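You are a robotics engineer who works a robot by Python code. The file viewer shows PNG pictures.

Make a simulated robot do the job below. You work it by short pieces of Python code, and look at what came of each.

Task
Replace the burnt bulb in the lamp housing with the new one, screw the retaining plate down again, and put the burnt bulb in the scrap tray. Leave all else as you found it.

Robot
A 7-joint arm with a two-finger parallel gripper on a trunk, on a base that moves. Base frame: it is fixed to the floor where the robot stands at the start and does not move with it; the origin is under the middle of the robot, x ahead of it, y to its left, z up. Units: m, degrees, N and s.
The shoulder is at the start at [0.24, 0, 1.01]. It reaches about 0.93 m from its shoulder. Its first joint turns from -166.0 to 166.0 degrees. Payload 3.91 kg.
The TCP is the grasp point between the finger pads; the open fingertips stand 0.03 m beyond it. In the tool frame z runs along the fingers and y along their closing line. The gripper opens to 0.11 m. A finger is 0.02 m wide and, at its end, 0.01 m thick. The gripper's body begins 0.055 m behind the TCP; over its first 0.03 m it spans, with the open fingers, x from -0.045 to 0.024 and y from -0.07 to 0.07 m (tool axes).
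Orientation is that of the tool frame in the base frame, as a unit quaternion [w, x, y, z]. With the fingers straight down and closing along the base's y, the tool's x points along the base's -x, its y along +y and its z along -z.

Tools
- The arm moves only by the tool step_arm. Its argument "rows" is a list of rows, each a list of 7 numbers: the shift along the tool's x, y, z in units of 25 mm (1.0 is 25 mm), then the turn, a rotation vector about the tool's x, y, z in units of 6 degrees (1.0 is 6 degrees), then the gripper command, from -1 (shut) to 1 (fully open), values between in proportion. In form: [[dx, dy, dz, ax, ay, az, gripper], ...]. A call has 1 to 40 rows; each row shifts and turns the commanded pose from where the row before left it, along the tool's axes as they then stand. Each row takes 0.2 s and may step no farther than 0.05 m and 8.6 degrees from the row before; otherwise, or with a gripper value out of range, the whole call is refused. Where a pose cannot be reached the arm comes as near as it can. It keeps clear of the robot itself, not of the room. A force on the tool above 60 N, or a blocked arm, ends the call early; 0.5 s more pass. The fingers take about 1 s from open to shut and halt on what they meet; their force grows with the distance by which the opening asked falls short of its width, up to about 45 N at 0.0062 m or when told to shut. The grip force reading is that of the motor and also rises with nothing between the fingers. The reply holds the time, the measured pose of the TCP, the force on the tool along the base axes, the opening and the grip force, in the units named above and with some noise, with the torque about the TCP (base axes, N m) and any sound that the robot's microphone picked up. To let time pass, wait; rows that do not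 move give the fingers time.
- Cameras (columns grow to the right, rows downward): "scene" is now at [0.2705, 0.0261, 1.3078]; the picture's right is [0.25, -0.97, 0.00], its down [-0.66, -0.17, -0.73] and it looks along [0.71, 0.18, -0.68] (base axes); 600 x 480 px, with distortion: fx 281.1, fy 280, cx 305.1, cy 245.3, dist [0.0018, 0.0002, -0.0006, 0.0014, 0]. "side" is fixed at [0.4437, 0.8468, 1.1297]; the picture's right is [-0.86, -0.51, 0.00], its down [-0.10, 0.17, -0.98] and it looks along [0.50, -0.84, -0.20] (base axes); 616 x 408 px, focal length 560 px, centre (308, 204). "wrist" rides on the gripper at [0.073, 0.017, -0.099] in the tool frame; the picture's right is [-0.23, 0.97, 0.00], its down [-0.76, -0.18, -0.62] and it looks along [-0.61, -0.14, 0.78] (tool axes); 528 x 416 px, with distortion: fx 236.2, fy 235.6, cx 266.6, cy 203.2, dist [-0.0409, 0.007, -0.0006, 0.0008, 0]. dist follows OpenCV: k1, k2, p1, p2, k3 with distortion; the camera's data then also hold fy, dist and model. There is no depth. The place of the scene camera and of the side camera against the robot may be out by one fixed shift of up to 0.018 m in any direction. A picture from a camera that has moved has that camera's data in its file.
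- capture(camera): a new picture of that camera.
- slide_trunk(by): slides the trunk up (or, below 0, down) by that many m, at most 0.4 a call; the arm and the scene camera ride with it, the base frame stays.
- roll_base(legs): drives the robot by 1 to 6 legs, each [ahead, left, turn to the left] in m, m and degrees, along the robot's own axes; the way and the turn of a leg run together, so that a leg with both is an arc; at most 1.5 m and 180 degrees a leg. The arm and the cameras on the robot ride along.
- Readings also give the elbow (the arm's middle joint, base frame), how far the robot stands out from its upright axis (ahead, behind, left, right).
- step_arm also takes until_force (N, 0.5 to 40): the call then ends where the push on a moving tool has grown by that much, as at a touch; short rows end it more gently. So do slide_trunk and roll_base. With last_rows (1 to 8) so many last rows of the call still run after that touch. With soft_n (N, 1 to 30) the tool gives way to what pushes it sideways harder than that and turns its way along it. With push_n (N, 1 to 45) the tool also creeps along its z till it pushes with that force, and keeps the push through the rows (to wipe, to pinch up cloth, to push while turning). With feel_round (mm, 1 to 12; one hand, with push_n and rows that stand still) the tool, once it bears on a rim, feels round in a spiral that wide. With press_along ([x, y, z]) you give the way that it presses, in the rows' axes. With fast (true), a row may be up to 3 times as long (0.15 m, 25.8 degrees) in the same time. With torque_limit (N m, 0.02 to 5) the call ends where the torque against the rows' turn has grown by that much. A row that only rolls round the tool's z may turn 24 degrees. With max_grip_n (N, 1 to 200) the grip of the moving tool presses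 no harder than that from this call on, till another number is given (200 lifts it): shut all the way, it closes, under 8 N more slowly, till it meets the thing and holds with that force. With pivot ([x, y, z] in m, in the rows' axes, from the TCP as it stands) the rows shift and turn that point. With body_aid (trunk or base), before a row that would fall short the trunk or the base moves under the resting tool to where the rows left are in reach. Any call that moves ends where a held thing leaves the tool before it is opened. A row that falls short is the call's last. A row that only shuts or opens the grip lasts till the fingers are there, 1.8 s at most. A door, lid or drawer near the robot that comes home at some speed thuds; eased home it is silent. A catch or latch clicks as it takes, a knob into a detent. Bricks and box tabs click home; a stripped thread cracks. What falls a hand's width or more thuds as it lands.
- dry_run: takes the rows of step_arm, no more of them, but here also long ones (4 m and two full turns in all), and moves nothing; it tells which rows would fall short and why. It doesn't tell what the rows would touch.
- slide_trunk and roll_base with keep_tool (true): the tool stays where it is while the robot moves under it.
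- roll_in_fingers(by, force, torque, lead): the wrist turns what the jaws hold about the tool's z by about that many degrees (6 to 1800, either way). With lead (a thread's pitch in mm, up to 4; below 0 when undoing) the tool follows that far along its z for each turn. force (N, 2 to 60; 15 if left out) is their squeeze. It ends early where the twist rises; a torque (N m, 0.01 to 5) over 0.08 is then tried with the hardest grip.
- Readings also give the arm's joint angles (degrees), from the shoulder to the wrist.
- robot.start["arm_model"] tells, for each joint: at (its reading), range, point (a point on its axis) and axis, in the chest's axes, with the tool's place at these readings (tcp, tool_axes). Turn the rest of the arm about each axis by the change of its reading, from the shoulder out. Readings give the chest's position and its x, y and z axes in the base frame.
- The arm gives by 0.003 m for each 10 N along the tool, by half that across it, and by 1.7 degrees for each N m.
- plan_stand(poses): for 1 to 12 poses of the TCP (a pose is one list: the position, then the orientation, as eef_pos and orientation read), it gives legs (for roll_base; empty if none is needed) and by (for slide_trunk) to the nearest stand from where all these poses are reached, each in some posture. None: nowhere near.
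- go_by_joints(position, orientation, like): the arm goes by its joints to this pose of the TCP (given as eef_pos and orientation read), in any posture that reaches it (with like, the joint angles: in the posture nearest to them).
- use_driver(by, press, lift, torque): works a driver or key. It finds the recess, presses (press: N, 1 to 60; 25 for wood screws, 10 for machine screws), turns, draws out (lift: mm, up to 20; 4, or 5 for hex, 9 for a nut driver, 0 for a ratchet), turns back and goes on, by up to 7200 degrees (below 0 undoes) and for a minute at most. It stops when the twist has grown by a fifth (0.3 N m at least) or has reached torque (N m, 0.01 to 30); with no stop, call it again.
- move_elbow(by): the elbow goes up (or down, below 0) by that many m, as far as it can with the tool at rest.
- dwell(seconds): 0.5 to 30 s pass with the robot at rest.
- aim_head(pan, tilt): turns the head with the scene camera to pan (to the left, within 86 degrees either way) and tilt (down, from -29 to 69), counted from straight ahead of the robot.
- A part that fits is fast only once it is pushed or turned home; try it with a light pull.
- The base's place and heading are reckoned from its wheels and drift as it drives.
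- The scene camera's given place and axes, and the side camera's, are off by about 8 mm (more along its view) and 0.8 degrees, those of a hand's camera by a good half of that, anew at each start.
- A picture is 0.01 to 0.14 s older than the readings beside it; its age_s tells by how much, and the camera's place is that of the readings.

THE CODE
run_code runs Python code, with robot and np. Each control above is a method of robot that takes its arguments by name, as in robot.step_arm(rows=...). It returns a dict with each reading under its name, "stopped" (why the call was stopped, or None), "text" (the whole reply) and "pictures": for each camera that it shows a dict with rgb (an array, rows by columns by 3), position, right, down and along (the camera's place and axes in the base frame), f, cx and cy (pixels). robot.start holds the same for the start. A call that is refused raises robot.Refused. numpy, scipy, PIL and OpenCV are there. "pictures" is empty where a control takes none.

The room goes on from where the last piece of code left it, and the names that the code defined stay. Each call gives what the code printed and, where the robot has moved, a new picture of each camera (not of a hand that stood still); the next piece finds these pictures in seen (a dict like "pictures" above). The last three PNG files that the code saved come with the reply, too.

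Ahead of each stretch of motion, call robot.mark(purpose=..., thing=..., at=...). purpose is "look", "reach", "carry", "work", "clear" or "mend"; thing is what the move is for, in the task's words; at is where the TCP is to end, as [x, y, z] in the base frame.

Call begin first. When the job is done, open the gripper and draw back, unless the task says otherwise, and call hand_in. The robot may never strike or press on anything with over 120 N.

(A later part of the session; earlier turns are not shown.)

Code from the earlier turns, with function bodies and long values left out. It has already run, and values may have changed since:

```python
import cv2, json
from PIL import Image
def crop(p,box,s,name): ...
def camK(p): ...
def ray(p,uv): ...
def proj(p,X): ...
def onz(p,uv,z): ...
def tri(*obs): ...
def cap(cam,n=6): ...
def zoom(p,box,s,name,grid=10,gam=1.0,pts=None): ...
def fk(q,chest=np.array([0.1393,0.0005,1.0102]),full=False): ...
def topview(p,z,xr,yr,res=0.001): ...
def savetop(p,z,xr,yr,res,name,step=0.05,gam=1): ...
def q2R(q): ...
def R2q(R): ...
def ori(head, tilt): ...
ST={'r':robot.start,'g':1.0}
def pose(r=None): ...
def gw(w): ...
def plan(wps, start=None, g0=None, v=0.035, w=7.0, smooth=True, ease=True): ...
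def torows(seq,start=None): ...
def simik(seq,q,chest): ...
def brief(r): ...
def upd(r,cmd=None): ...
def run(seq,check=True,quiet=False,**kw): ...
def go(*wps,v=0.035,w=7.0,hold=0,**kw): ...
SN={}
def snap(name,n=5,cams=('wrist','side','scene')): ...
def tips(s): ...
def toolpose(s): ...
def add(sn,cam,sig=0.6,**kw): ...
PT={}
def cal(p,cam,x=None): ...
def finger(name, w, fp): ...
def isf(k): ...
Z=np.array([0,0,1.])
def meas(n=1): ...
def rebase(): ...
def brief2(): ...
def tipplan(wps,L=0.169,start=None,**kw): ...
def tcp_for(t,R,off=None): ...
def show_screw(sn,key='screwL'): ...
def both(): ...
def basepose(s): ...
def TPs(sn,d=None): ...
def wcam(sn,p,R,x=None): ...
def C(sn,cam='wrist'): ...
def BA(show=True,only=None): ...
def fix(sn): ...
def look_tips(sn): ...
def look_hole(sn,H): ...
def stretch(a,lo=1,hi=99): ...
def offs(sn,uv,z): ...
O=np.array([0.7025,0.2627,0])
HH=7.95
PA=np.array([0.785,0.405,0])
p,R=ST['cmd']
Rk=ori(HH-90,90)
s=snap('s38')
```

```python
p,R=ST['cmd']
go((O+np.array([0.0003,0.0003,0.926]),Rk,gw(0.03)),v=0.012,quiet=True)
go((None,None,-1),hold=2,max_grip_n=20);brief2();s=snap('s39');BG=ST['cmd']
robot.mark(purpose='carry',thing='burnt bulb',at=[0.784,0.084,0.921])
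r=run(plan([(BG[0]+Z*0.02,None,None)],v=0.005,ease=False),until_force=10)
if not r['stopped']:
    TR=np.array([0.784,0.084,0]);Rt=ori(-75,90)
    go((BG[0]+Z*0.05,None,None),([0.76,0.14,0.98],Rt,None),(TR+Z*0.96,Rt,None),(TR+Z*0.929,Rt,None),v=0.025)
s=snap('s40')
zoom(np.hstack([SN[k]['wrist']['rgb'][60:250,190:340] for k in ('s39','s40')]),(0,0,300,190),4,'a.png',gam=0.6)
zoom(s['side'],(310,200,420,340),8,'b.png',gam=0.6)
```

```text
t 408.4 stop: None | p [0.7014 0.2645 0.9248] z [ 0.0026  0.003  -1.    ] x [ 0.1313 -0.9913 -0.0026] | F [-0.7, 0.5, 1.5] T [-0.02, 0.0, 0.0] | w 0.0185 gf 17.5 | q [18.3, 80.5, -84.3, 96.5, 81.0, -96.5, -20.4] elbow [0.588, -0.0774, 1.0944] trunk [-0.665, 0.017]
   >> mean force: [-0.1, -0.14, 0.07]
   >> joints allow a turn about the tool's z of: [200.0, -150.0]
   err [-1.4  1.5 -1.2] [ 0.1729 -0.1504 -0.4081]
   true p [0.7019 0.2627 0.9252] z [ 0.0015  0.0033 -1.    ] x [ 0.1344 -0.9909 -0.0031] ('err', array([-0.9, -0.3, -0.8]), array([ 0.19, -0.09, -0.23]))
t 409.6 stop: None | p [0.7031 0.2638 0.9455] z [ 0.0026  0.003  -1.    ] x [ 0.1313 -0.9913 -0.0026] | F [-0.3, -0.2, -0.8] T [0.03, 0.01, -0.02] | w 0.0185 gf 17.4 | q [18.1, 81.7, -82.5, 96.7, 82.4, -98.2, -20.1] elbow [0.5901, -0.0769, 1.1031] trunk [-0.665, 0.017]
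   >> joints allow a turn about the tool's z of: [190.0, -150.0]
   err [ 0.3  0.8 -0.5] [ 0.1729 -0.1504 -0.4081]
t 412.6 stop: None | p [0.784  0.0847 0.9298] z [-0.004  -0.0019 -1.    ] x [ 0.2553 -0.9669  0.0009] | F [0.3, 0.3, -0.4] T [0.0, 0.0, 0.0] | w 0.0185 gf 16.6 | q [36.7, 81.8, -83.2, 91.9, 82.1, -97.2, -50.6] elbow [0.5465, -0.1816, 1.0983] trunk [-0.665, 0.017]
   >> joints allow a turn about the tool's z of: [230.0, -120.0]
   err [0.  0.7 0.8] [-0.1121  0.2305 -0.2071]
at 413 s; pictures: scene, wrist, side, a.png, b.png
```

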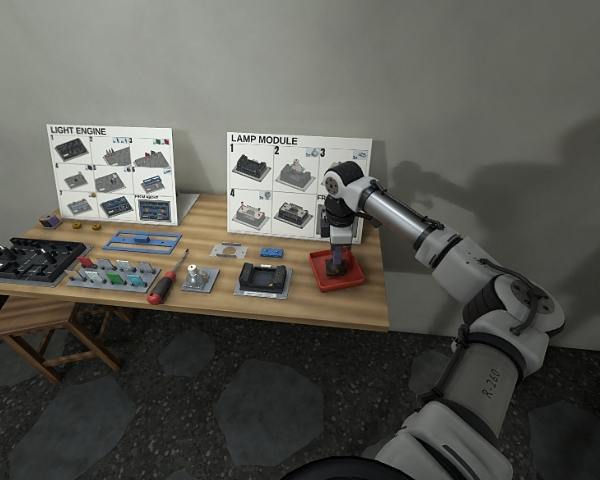

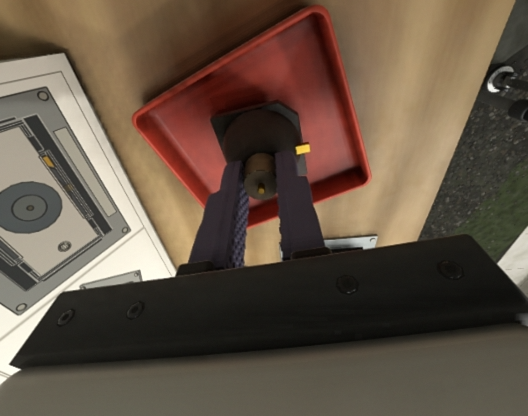

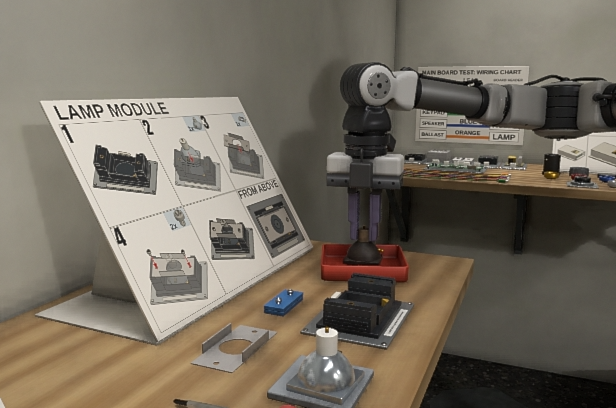

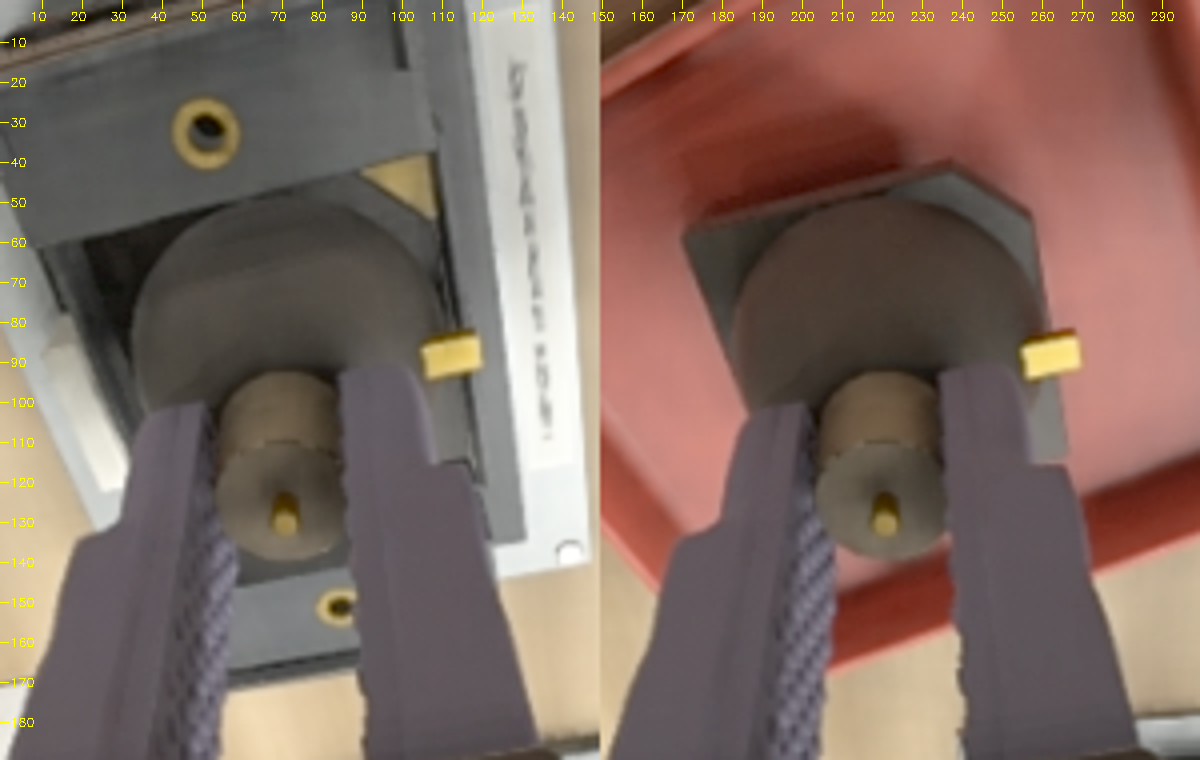

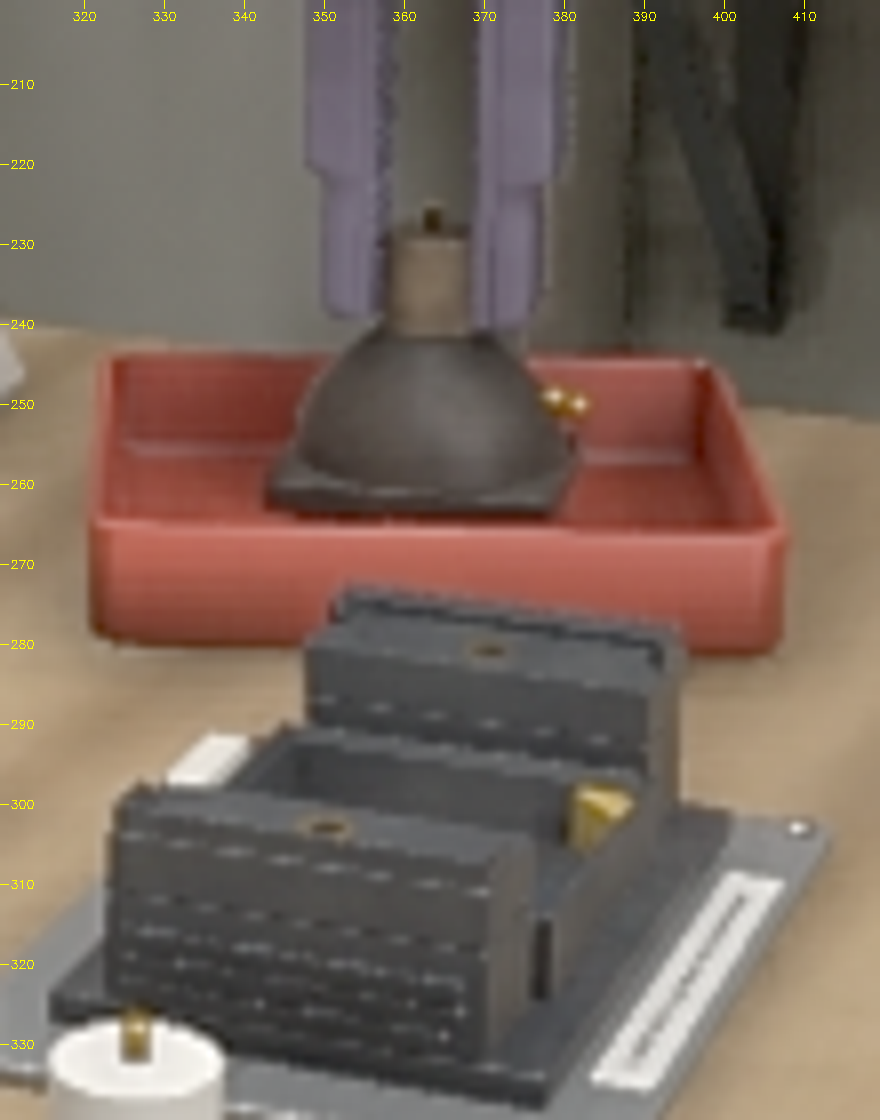

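```python
p,R=ST['cmd']
r=run(plan([(TR+Z*0.917,None,None)],v=0.0025,ease=False),until_force=3);brief2()
if ST['cmd'] is None: ST['cmd']=both()
p,R=ST['cmd'];robot.mark(purpose='clear',thing='burnt bulb',at=list(p+Z*0.04))
run([[p,R,gw(0.036)]]*3);s=snap('s41')
for z in (0.860,0.8615):
    a,b,c=[onz(C('s4'),uv,z) for uv in ((324,53),(336,142.3),(434.5,130.3))];print(a,b,c,np.degrees(np.arctan2((a-b)[1],(a-b)[0])),np.degrees(np.arctan2((c-b)[0],-(c-b)[1])),np.linalg.norm(a-b),np.linalg.norm(c-b))
    b,c=[onz(C('s5'),uv,z) for uv in ((343.5,163),(451.5,146.5))];print(b,c,np.degrees(np.arctan2((c-b)[0],-(c-b)[1])))
savetop(C('s4'),0.861,(0.61,0.71),(0.385,0.485),0.0001,'a.png',0.01);
```

```text
t 414.4 stop: stopped in row 5: the force on the tool changed by as much as was asked; the commanded pose now lies on the row's line, as far along as the tool got | p [0.7838 0.0841 0.919 ] z [-0.0024 -0.0032 -1.    ] x [ 0.2553 -0.9669  0.0024] | F [0.7, -0.2, 0.4] T [0.04, -0.03, 0.02] | w 0.0185 gf 17.2 | q [36.9, 80.9, -83.8, 92.0, 81.1, -96.5, -50.7] elbow [0.5475, -0.186, 1.0902] trunk [-0.658, 0.025]
   >> joints allow a turn about the tool's z of: [230.0, -120.0]
   >> stopped in row 5: the force on the tool changed by as much as was asked; the commanded pose now lies on the row's line, as far along as the tool got
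   err [-0.2  0.1  2. ] [-0.1819  0.1396 -0.2071]
   true p [0.7822 0.0829 0.9188] z [-0.0035  0.0014 -1.    ] x [ 0.2579 -0.9662 -0.0022] 
t 415.5 stop: None | p [0.7838 0.0841 0.919 ] z [-0.0024 -0.0032 -1.    ] x [ 0.2553 -0.9669  0.0024] | F [-0.5, -0.4, -0.4] T [0.01, 0.01, 0.02] | w 0.0363 gf 0.1 | q [36.9, 80.9, -83.8, 92.0, 81.1, -96.5, -50.7] elbow [0.5475, -0.186, 1.0902] trunk [-0.658, 0.025]
   >> mean force: [-0.07, -0.09, -0.1]
   >> joints allow a turn about the tool's z of: [230.0, -120.0]
   err [0.8249 0.6241 0.0935] [-0.1307 -0.031  -0.0759]
[0.6853 0.4632 0.86  ] [0.6287 0.4587 0.86  ] [0.6321 0.4021 0.86  ] 4.600814491390313 3.3857704331397507 0.05671574199155551 0.05672942642984252
[0.6334 0.4593 0.86  ] [0.6385 0.401  0.86  ] 5.030427087210816
[0.6843 0.4634 0.8615] [0.6284 0.4589 0.8615] [0.6317 0.4029 0.8615] 4.600814491390284 3.385770433139787 0.05613822923749585 0.05615177433285332
[0.6313 0.4595 0.8615] [0.6363 0.4022 0.8615] 5.0304270872107395
at 416 s; pictures: scene, wrist, side, a.png
```

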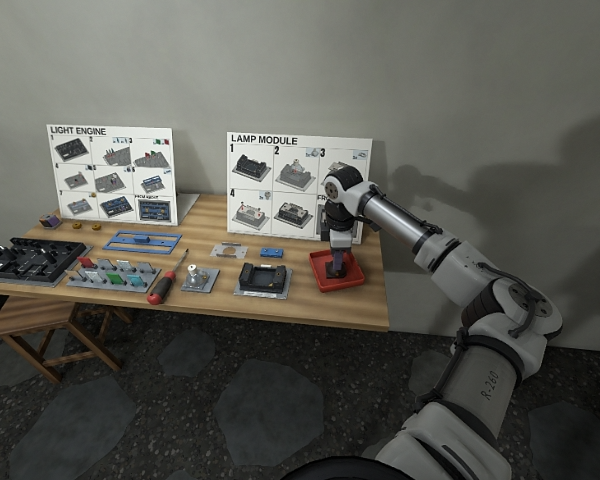

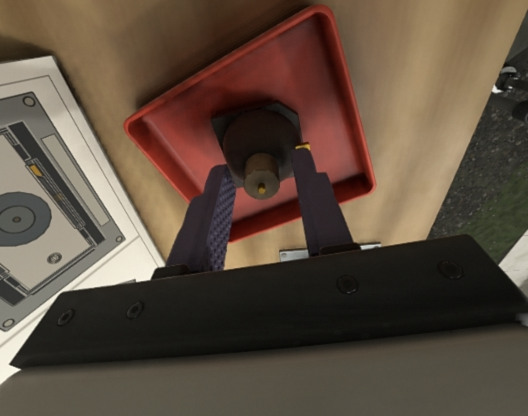

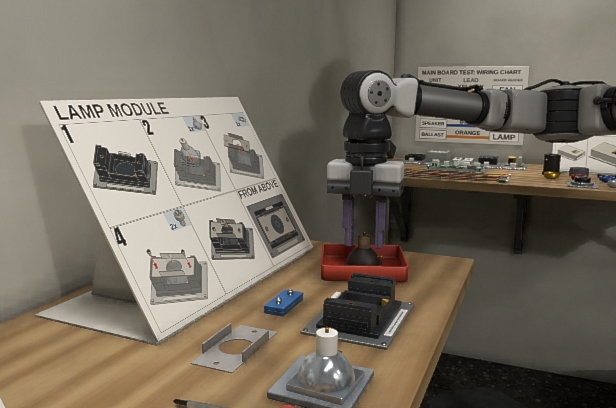

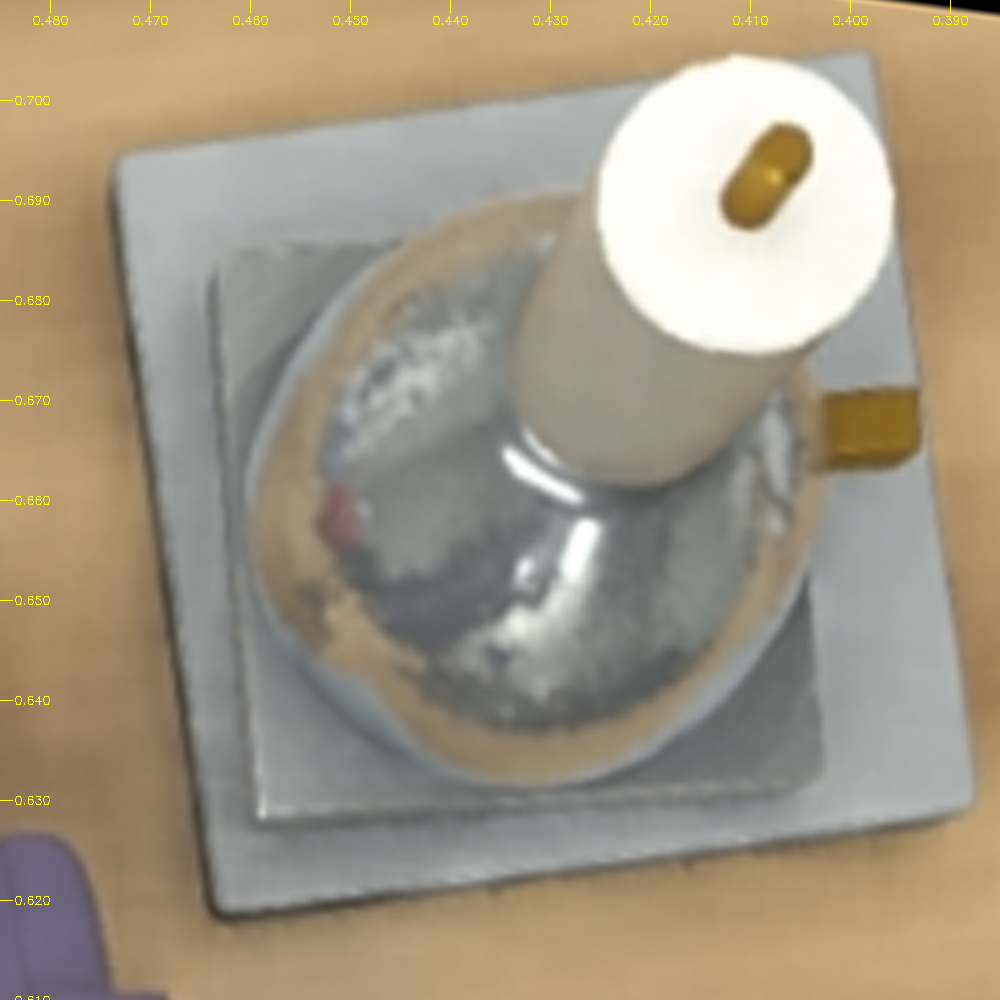

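```python
p,R=ST['cmd'];NB=PT['newpin']*[1,1,0];Rn=ori(4.3,90)
robot.mark(purpose='reach',thing='new bulb',at=[NB[0],NB[1],0.9245])
go((p+Z*0.04,None,None),([0.72,0.26,0.985],ori(-35,90),None),(NB+Z*0.972,Rn,None),(NB+Z*0.944,Rn,None),v=0.03,hold=1);brief2();s=snap('s42')
zoom(s['wrist'],(170,60,350,230),7,'a.png',gam=0.8,pts=proj(C('s42'),[PT[k] for k in ('newpin','padBL','padBR','padFL','padFR')]))
```

```text
t 419.3 stop: None | p [0.6554 0.4342 0.9432] z [ 0.0001 -0.002  -1.    ] x [ 0.9973  0.074  -0.0001] | F [0.0, 0.4, 0.2] T [0.0, -0.02, -0.01] | w 0.0363 gf 0.1 | q [-7.4, 84.7, -84.1, 78.3, 83.6, -94.8, -99.0] elbow [0.5901, 0.0805, 1.1205] trunk [-0.665, 0.017]
   >> joints allow a turn about the tool's z of: [270.0, -70.0]
   err [-1.8286  0.0524 -0.8   ] [-0.1145 -0.0043 -0.0578]
   true p [0.6571 0.4359 0.9436] z [-0.0014 -0.0026 -1.    ] x [ 0.9972  0.0751 -0.0016] ('err', array([-0.1,  1.8, -0.4]), array([-0.15,  0.08,  0.01]))
at 419 s; pictures: scene, wrist, side, a.png
```

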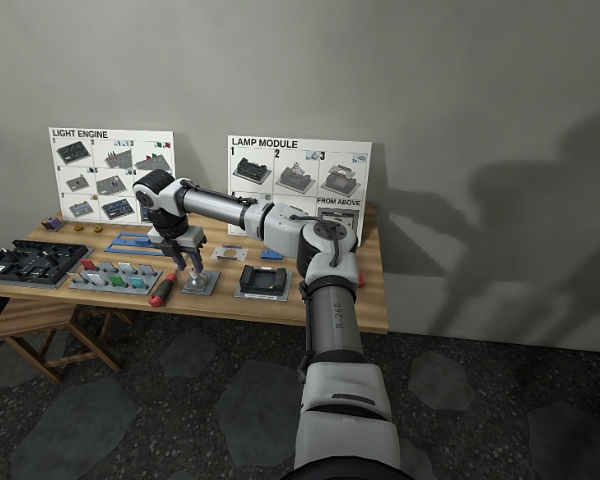

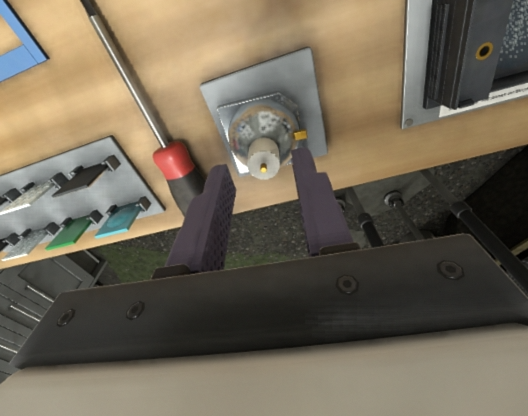

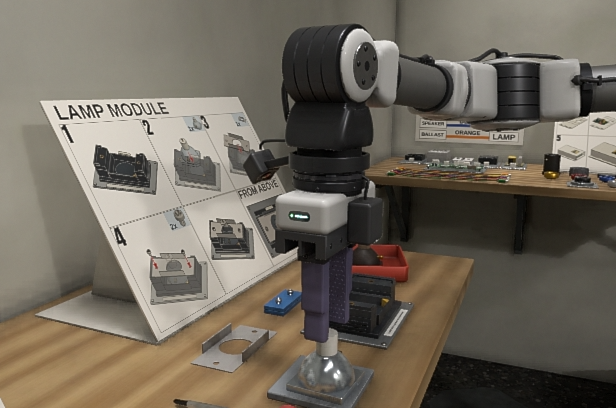

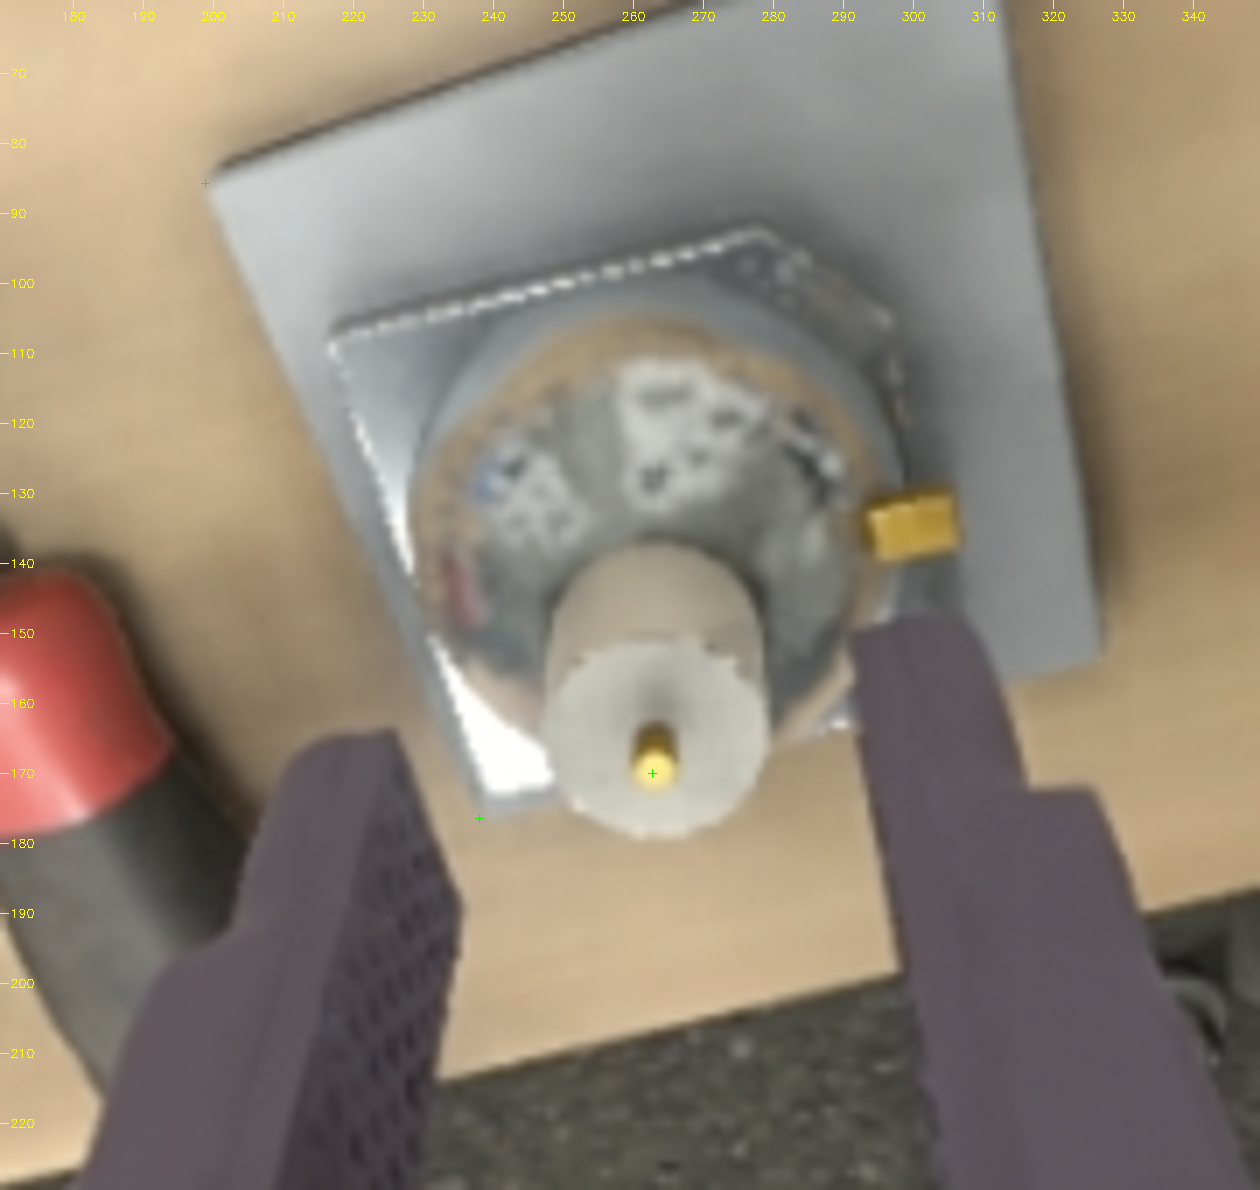

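```python
d,dt=offs('s42',(263.1,169.6),0.9147);print(d,dt)
c=C('s42');p,R=TPs('s42');E=[R.T@(onz(c,uv,0.8612)-p) for uv in ((217,108.3),(277.5,92.7),(239.5,172.7))]
print(E,np.degrees(np.arctan2((E[1]-E[0])[0],(E[1]-E[0])[1])),np.degrees(np.arctan2((E[0]-E[2])[1],(E[0]-E[2])[0])))
p,R=ST['cmd'];q=p+d*[1,1,0];q[2]=0.925
go((q,Rn,gw(0.03)),v=0.012,quiet=True)
go((None,None,-1),hold=2,max_grip_n=20);brief2();s=snap('s43')
zoom(np.hstack([SN[k]['wrist']['rgb'][80:220,190:330] for k in ('s40','s43')]),(0,0,280,140),5,'a.png',gam=0.6)
```

```text
[ 0.0013 -0.0011  0.    ] [0.0012 0.0012 0.    ]
[array([ 0.0277, -0.0268,  0.0821]), array([0.0281, 0.0176, 0.0822]), array([-0.0279, -0.0268,  0.0822])] 0.5459061014866455 0.007761450356197444
t 422.3 stop: None | p [0.6584 0.4329 0.9238] z [ 0.0041 -0.0019 -1.    ] x [0.9974 0.072  0.0039] | F [0.1, -0.8, 0.5] T [0.01, -0.02, -0.01] | w 0.0184 gf 17.8 | q [-7.1, 83.1, -85.0, 78.3, 82.0, -93.5, -99.3] elbow [0.5906, 0.0781, 1.1131] trunk [-0.665, 0.017]
   >> mean force: [0.04, -0.02, -0.04]
   >> joints allow a turn about the tool's z of: [280.0, -70.0]
   err [-0.0851 -0.1182 -1.2   ] [-0.106  -0.2334 -0.1724]
   true p [0.6593 0.4327 0.9228] z [ 0.0032 -0.0008 -1.    ] x [0.9972 0.0742 0.0031] ('err', array([ 0.8, -0.4, -2.2]), array([-0.05, -0.18, -0.05]))
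at 422 s; pictures: scene, wrist, side, a.png
```

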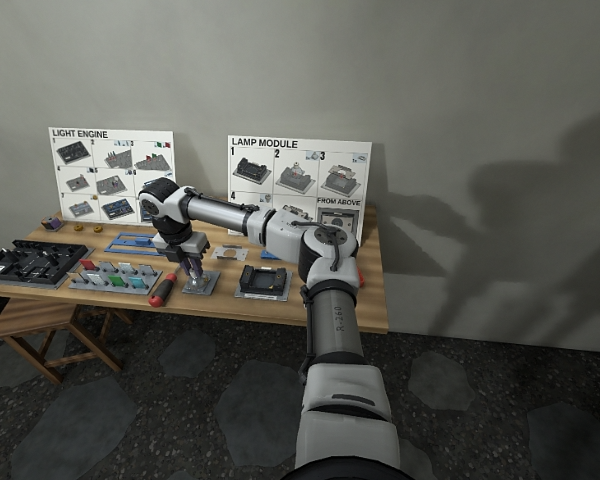

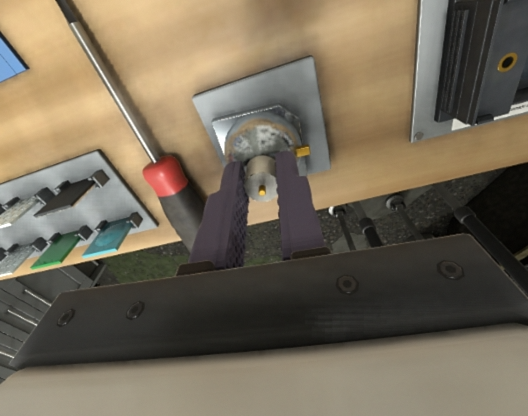

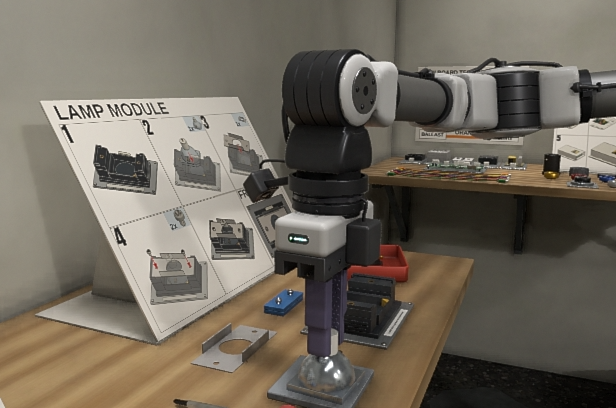

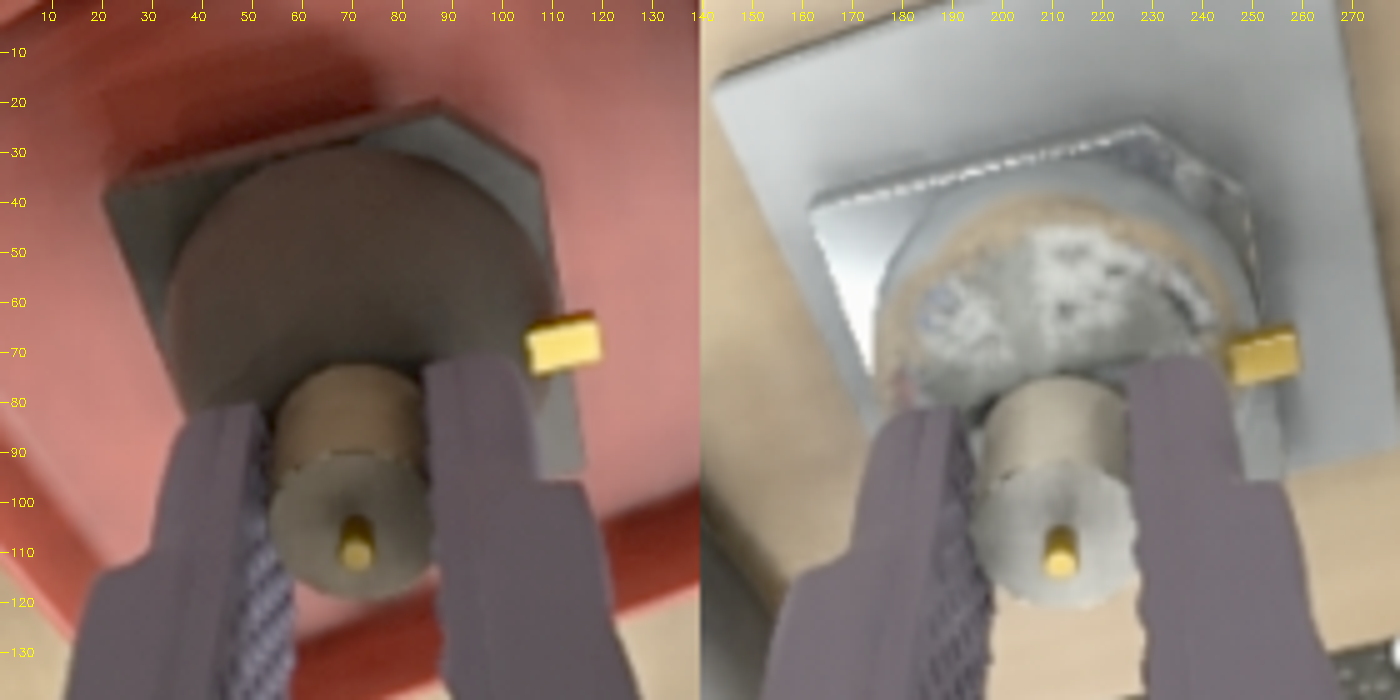

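```python
def intool(sn,uv,zt):
    p,R=TPs(sn);c,v=ray(C(sn),uv);c=R.T@(c-p);v=R.T@v;return c+v*(zt-c[2])/v[2]
print('old',intool('s39',(261,189.5),0.9252-0.9159),intool('s40',(261,189.5),0.0093),'new',intool('s43',(261.5,191.7),0.9234-0.9147))
BOFF=intool('s43',(261.5,191.7),0.0087)*[1,1,0]
p,R=ST['cmd'];OB=np.array([0.7026,0.2627,0])-Rk@BOFF;print(OB)
robot.mark(purpose='carry',thing='new bulb',at=[OB[0],OB[1],0.9245])
go((p+Z*0.045,None,None),([0.69,0.31,0.978],ori(-60,90),None),(OB+Z*0.972,Rk,None),(OB+Z*0.962,Rk,None),v=0.02,w=7,hold=1);brief2();s=snap('s44')
zoom(s['wrist'],(170,30,350,220),6,'a.png',gam=0.6,pts=proj(C('s44'),[PT[k] for k in ('hL','hR')]))
zoom(s['side'],(310,230,420,340),10,'b.png',gam=0.6)
```

```text
old [0.0008 0.0001 0.0093] [0.0008 0.0001 0.0093] new [-0.0002  0.0001  0.0087]
[0.7027 0.2625 0.    ]
t 426.0 stop: None | p [0.7032 0.262  0.9607] z [ 0.0028  0.0002 -1.    ] x [ 0.1396 -0.9902  0.0002] | F [0.9, 0.1, 0.0] T [0.0, 0.02, 0.01] | w 0.0184 gf 17.4 | q [17.9, 83.1, -81.2, 96.4, 83.9, -99.4, -20.5] elbow [0.5903, -0.077, 1.1094] trunk [-0.665, 0.017]
   >> joints allow a turn about the tool's z of: [190.0, -150.0]
   err [ 0.4506 -0.4781 -1.3   ] [ 0.0112 -0.1616  0.0769]
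   true p [0.7029 0.2625 0.9609] z [ 0.0015  0.0016 -1.    ] x [ 0.1393 -0.9902 -0.0013] ('err', array([ 0.2,  0. , -1.1]), array([ 0.09, -0.08,  0.06]))
at 426 s; pictures: scene, wrist, side, a.png, b.png
```

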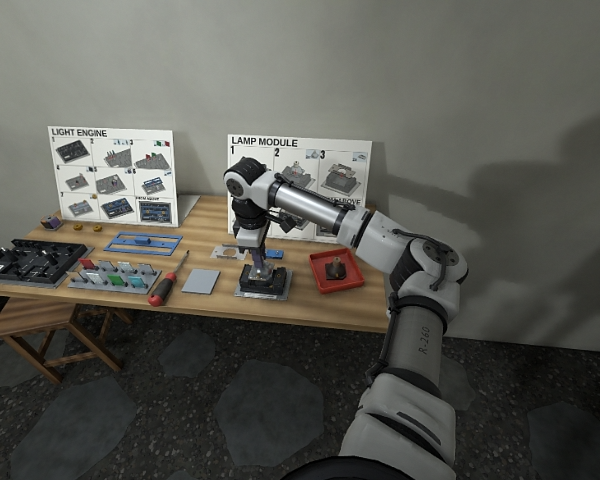

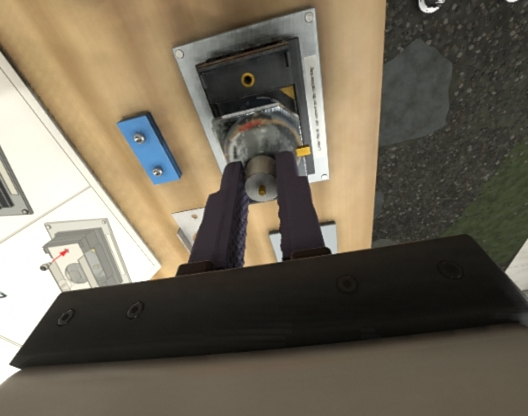

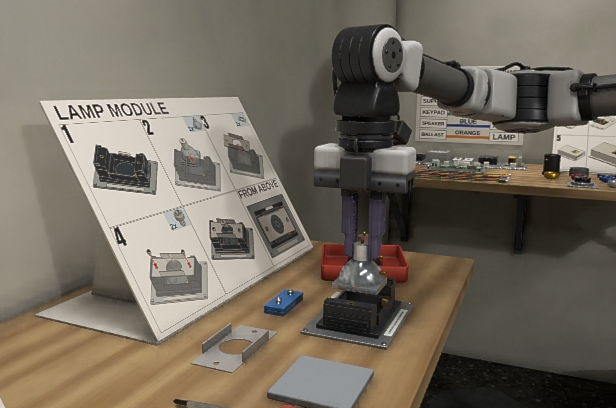

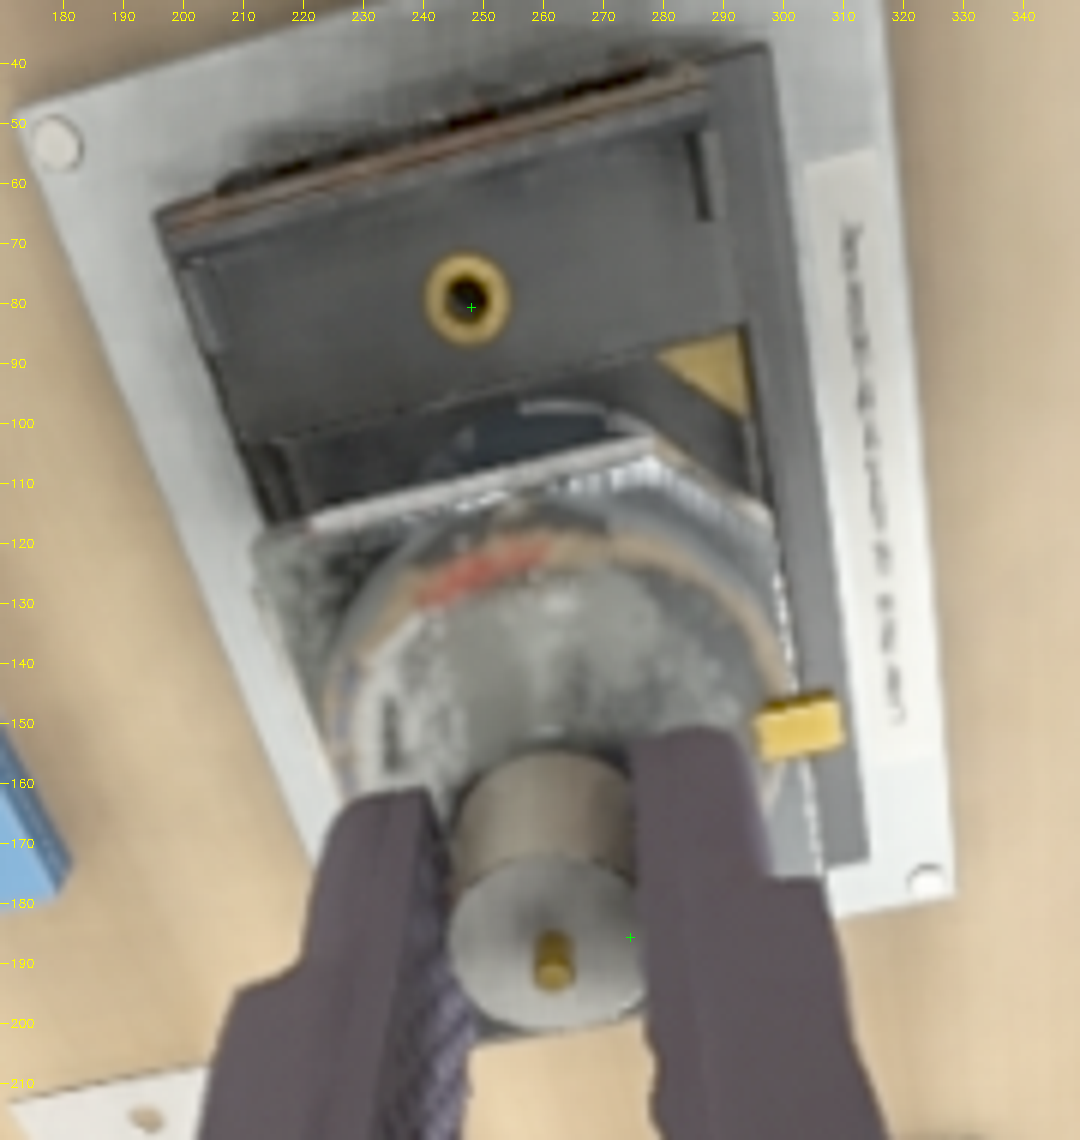

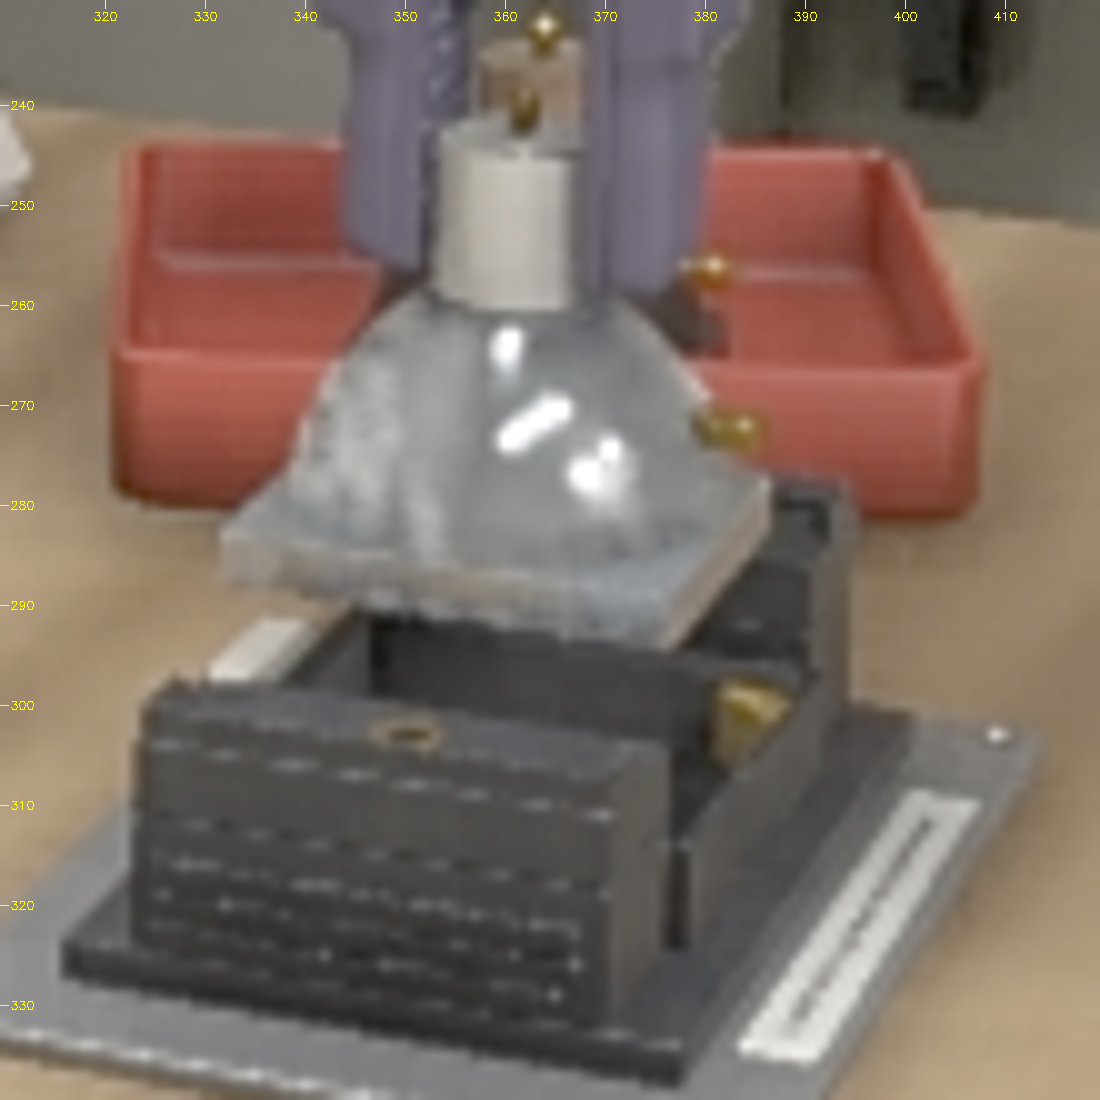

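```python
hu=np.array([np.cos(np.radians(HH)),np.sin(np.radians(HH)),0]);hv=np.cross(Z,hu)
def hcentre(sn,uv,z=0.8858):
    X=onz(C(sn),uv,z);p,R=TPs(sn);return X+0.042*hv
for sn,uv in (('s38',(244.8,86)),('s39',(241,92.6)),('s44',(247.3,79.4))):
    X=hcentre(sn,uv);p,R=TPs(sn);print(sn,X,R.T@(X-p))
X=hcentre('s44',(247.3,79.4));p,R=TPs('s44');d=(X-(p+R@(BOFF+[0,0,0.066])))*[1,1,0];print(d)
p,R=ST['cmd'];q=p+d;q[2]=0.941
seq=plan([(q,R,None)],v=0.006,ease=False);q2=q.copy();q2[2]=0.921
seq+=plan([(q2,R,None)],start=(q,R),v=0.0025,ease=False)
r=run(seq,until_force=4);brief2();s=snap('s45')
zoom(np.hstack([SN[k]['wrist']['rgb'][70:220,190:330] for k in ('s39','s45')]),(0,0,280,150),5,'a.png',gam=0.6)
zoom(np.hstack([SN[k]['side']['rgb'][255:335,320:400] for k in ('s39','s45')]),(0,0,160,80),8,'b.png',gam=0.6)
```

```text
s38 [0.703  0.2623 0.8858] [0.    0.    0.058]
s39 [0.7023 0.2629 0.8858] [ 0.001  -0.0005  0.0392]
s44 [0.703  0.2621 0.8858] [0.0002 0.0003 0.075 ]
[-0.0001 -0.0004 -0.    ]
t 428.1 stop: stopped in row 8: the force on the tool changed by as much as was asked; the commanded pose now lies on the row's line, as far along as the tool got | p [0.7029 0.262  0.9377] z [ 0.0028  0.0002 -1.    ] x [ 0.1396 -0.9902  0.0002] | F [-0.1, -0.9, -0.9] T [-0.02, 0.01, -0.02] | w 0.0184 gf 18.0 | q [18.2, 81.0, -82.9, 96.5, 81.6, -98.0, -20.9] elbow [0.5923, -0.0806, 1.0991] trunk [-0.664, 0.018]
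   >> joints allow a turn about the tool's z of: [190.0, -150.0]
   >> stopped in row 8: the force on the tool changed by as much as was asked; the commanded pose now lies on the row's line, as far along as the tool got
   err [ 0.2148 -0.0364 16.7   ] [ 0.0112 -0.1616  0.0769]
   true p [0.703  0.2619 0.9377] z [ 0.0023  0.0012 -1.    ] x [ 0.1407 -0.9901 -0.0008]
at 428 s; pictures: scene, wrist, side, a.png, b.png
```

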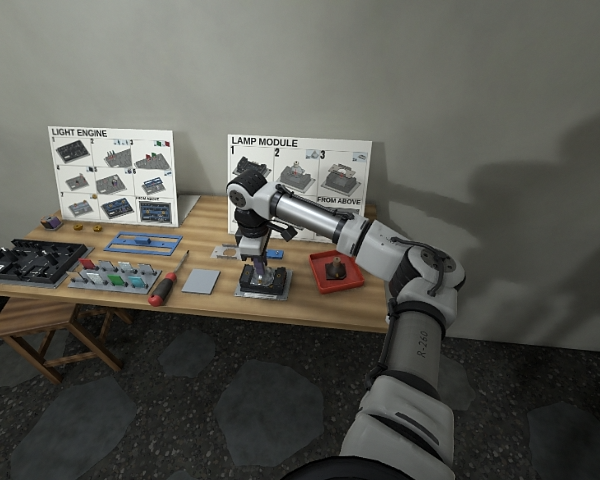

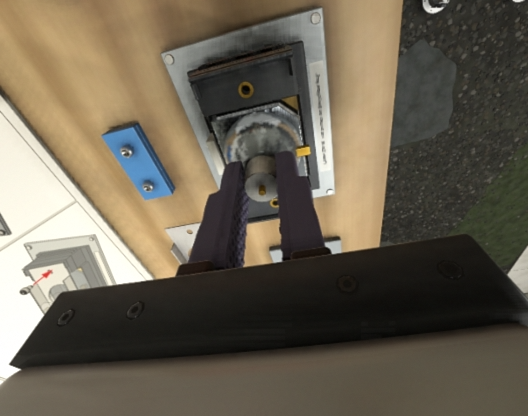

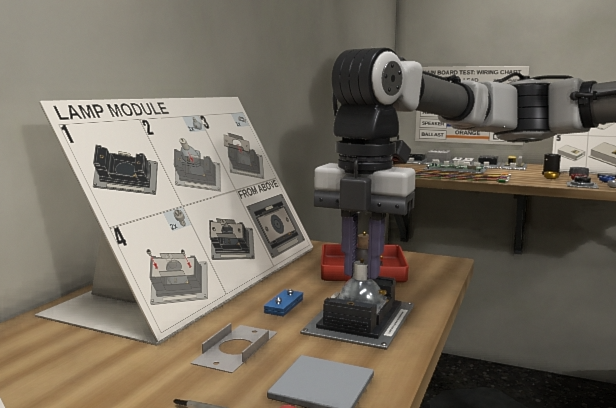

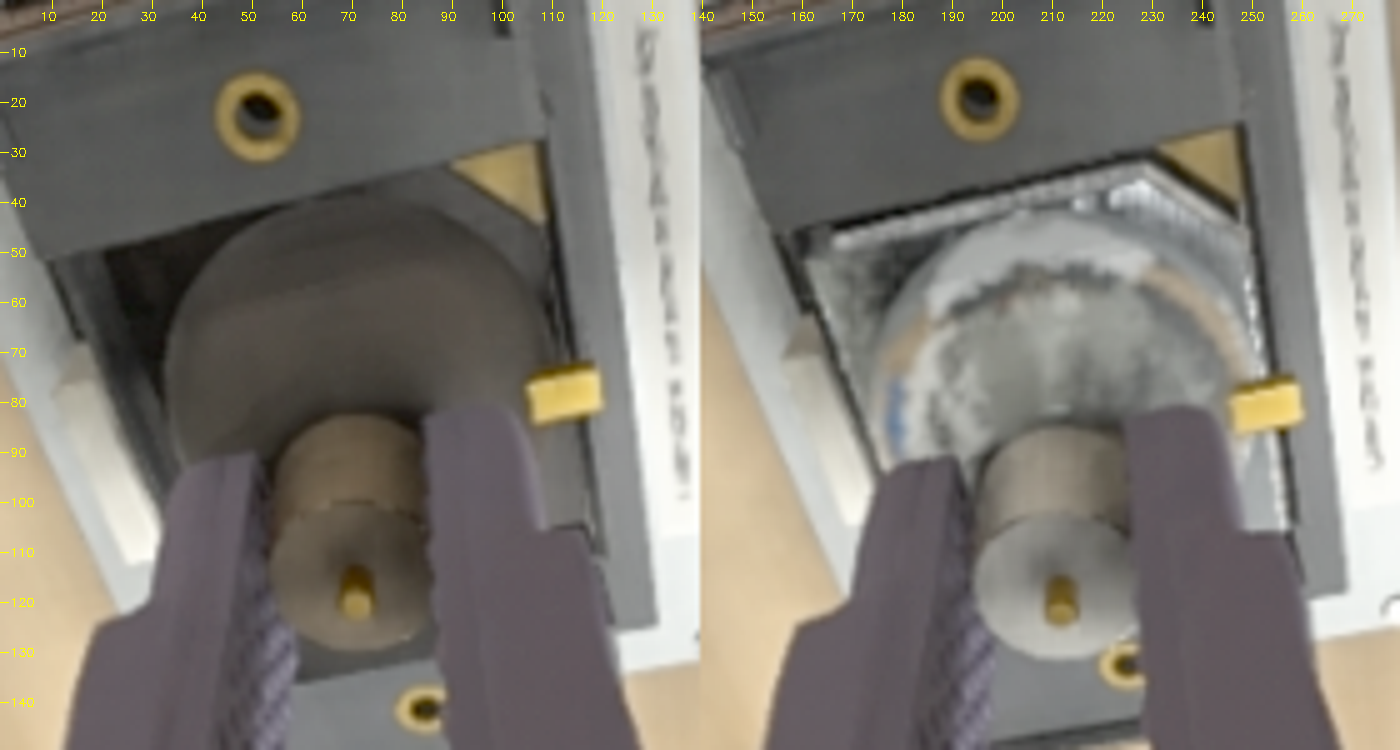

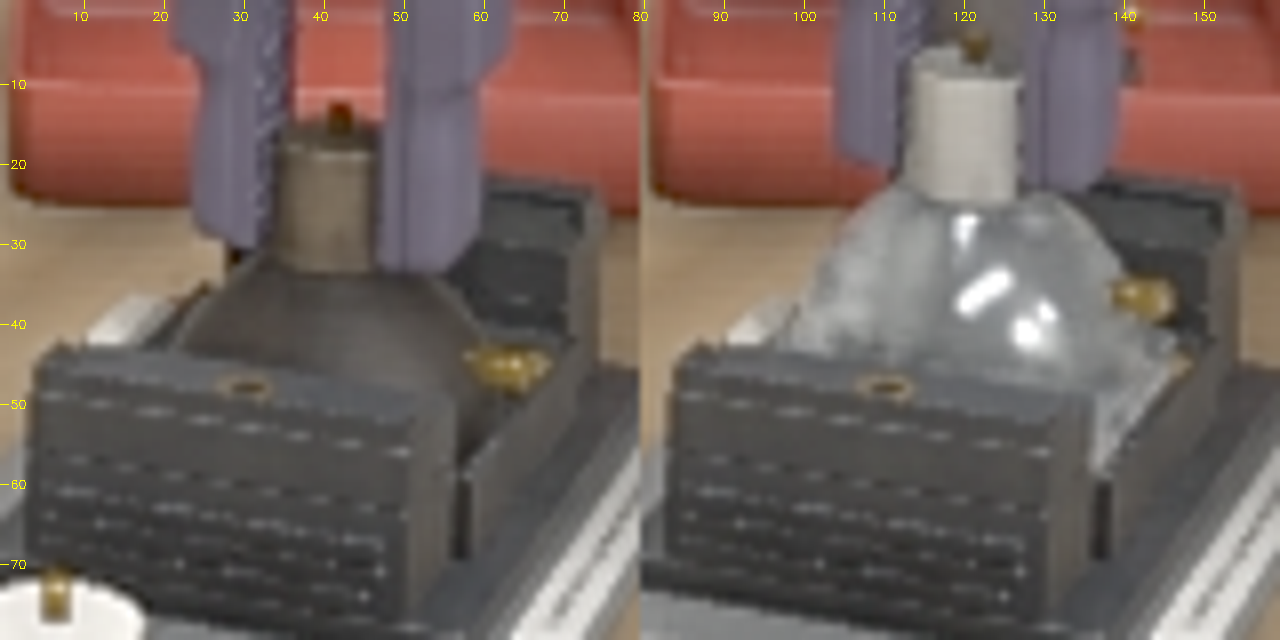

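```python
s=snap('s45',25)
zoom(s['wrist'],(200,90,320,180),11,'a.png',gam=0.55,grid=5)
def hview(sn,z,name,gam=0.55,res=0.00008,half=0.045,cam='wrist',cen=None):
    # view in housing axes: up = +hu (away from robot), left = +hv
    n=int(2*half/res);a=half-np.arange(n)*res;A,B=np.meshgrid(a,a,indexing='ij');cen=O if cen is None else cen
    Pn=(cen*[1,1,0]+Z*z)[None]+A.reshape(-1,1)*hu+B.reshape(-1,1)*hv
    p=C(sn,cam);K,d,R,c=camK(p);Cc=(Pn-c)@R.T;x=Cc[:,0]/Cc[:,2];y=Cc[:,1]/Cc[:,2];r2=x*x+y*y
    f=1+d[0]*r2+d[1]*r2*r2;xd=x*f+2*d[2]*x*y+d[3]*(r2+2*x*x);yd=y*f+d[2]*(r2+2*y*y)+2*d[3]*x*y
    im=cv2.remap(p['rgb'],(K[0,0]*xd+K[0,2]).reshape(A.shape).astype('f4'),(K[1,1]*yd+K[1,2]).reshape(A.shape).astype('f4'),cv2.INTER_CUBIC)
    im=(255*(im/255.)**gam).astype(np.uint8)
    for m in range(-int(half*1000)//5*5,int(half*1000),5):
        k=int(round((half-m/1000)/res));cv2.line(im,(0,k),(10,k),(255,255,0),1);cv2.putText(im,str(m),(12,k+4),0,.4,(255,255,0),1);cv2.line(im,(k,0),(k,10),(255,255,0),1);cv2.putText(im,str(m),(k-8,22),0,.4,(255,255,0),1)
    for m in (-0.028,0.028):
        k=int(round((half-m)/res));im[k,::6]=(0,255,0);im[::6,k]=(0,255,0)
    Image.fromarray(im).save(name)
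X=hcentre('s45',(245.4,89.3));p,R=TPs('s45');print(X,R.T@(X-p))
hview('s45',0.8755,'b.png',cen=X);hview('s44',0.871,'c.png',cen=hcentre('s44',(247.3,79.4)))
```

```text
[0.7027 0.2625 0.8858] [-0.0006  0.0003  0.0519]
at 428 s; pictures: a.png, b.png, c.png
```

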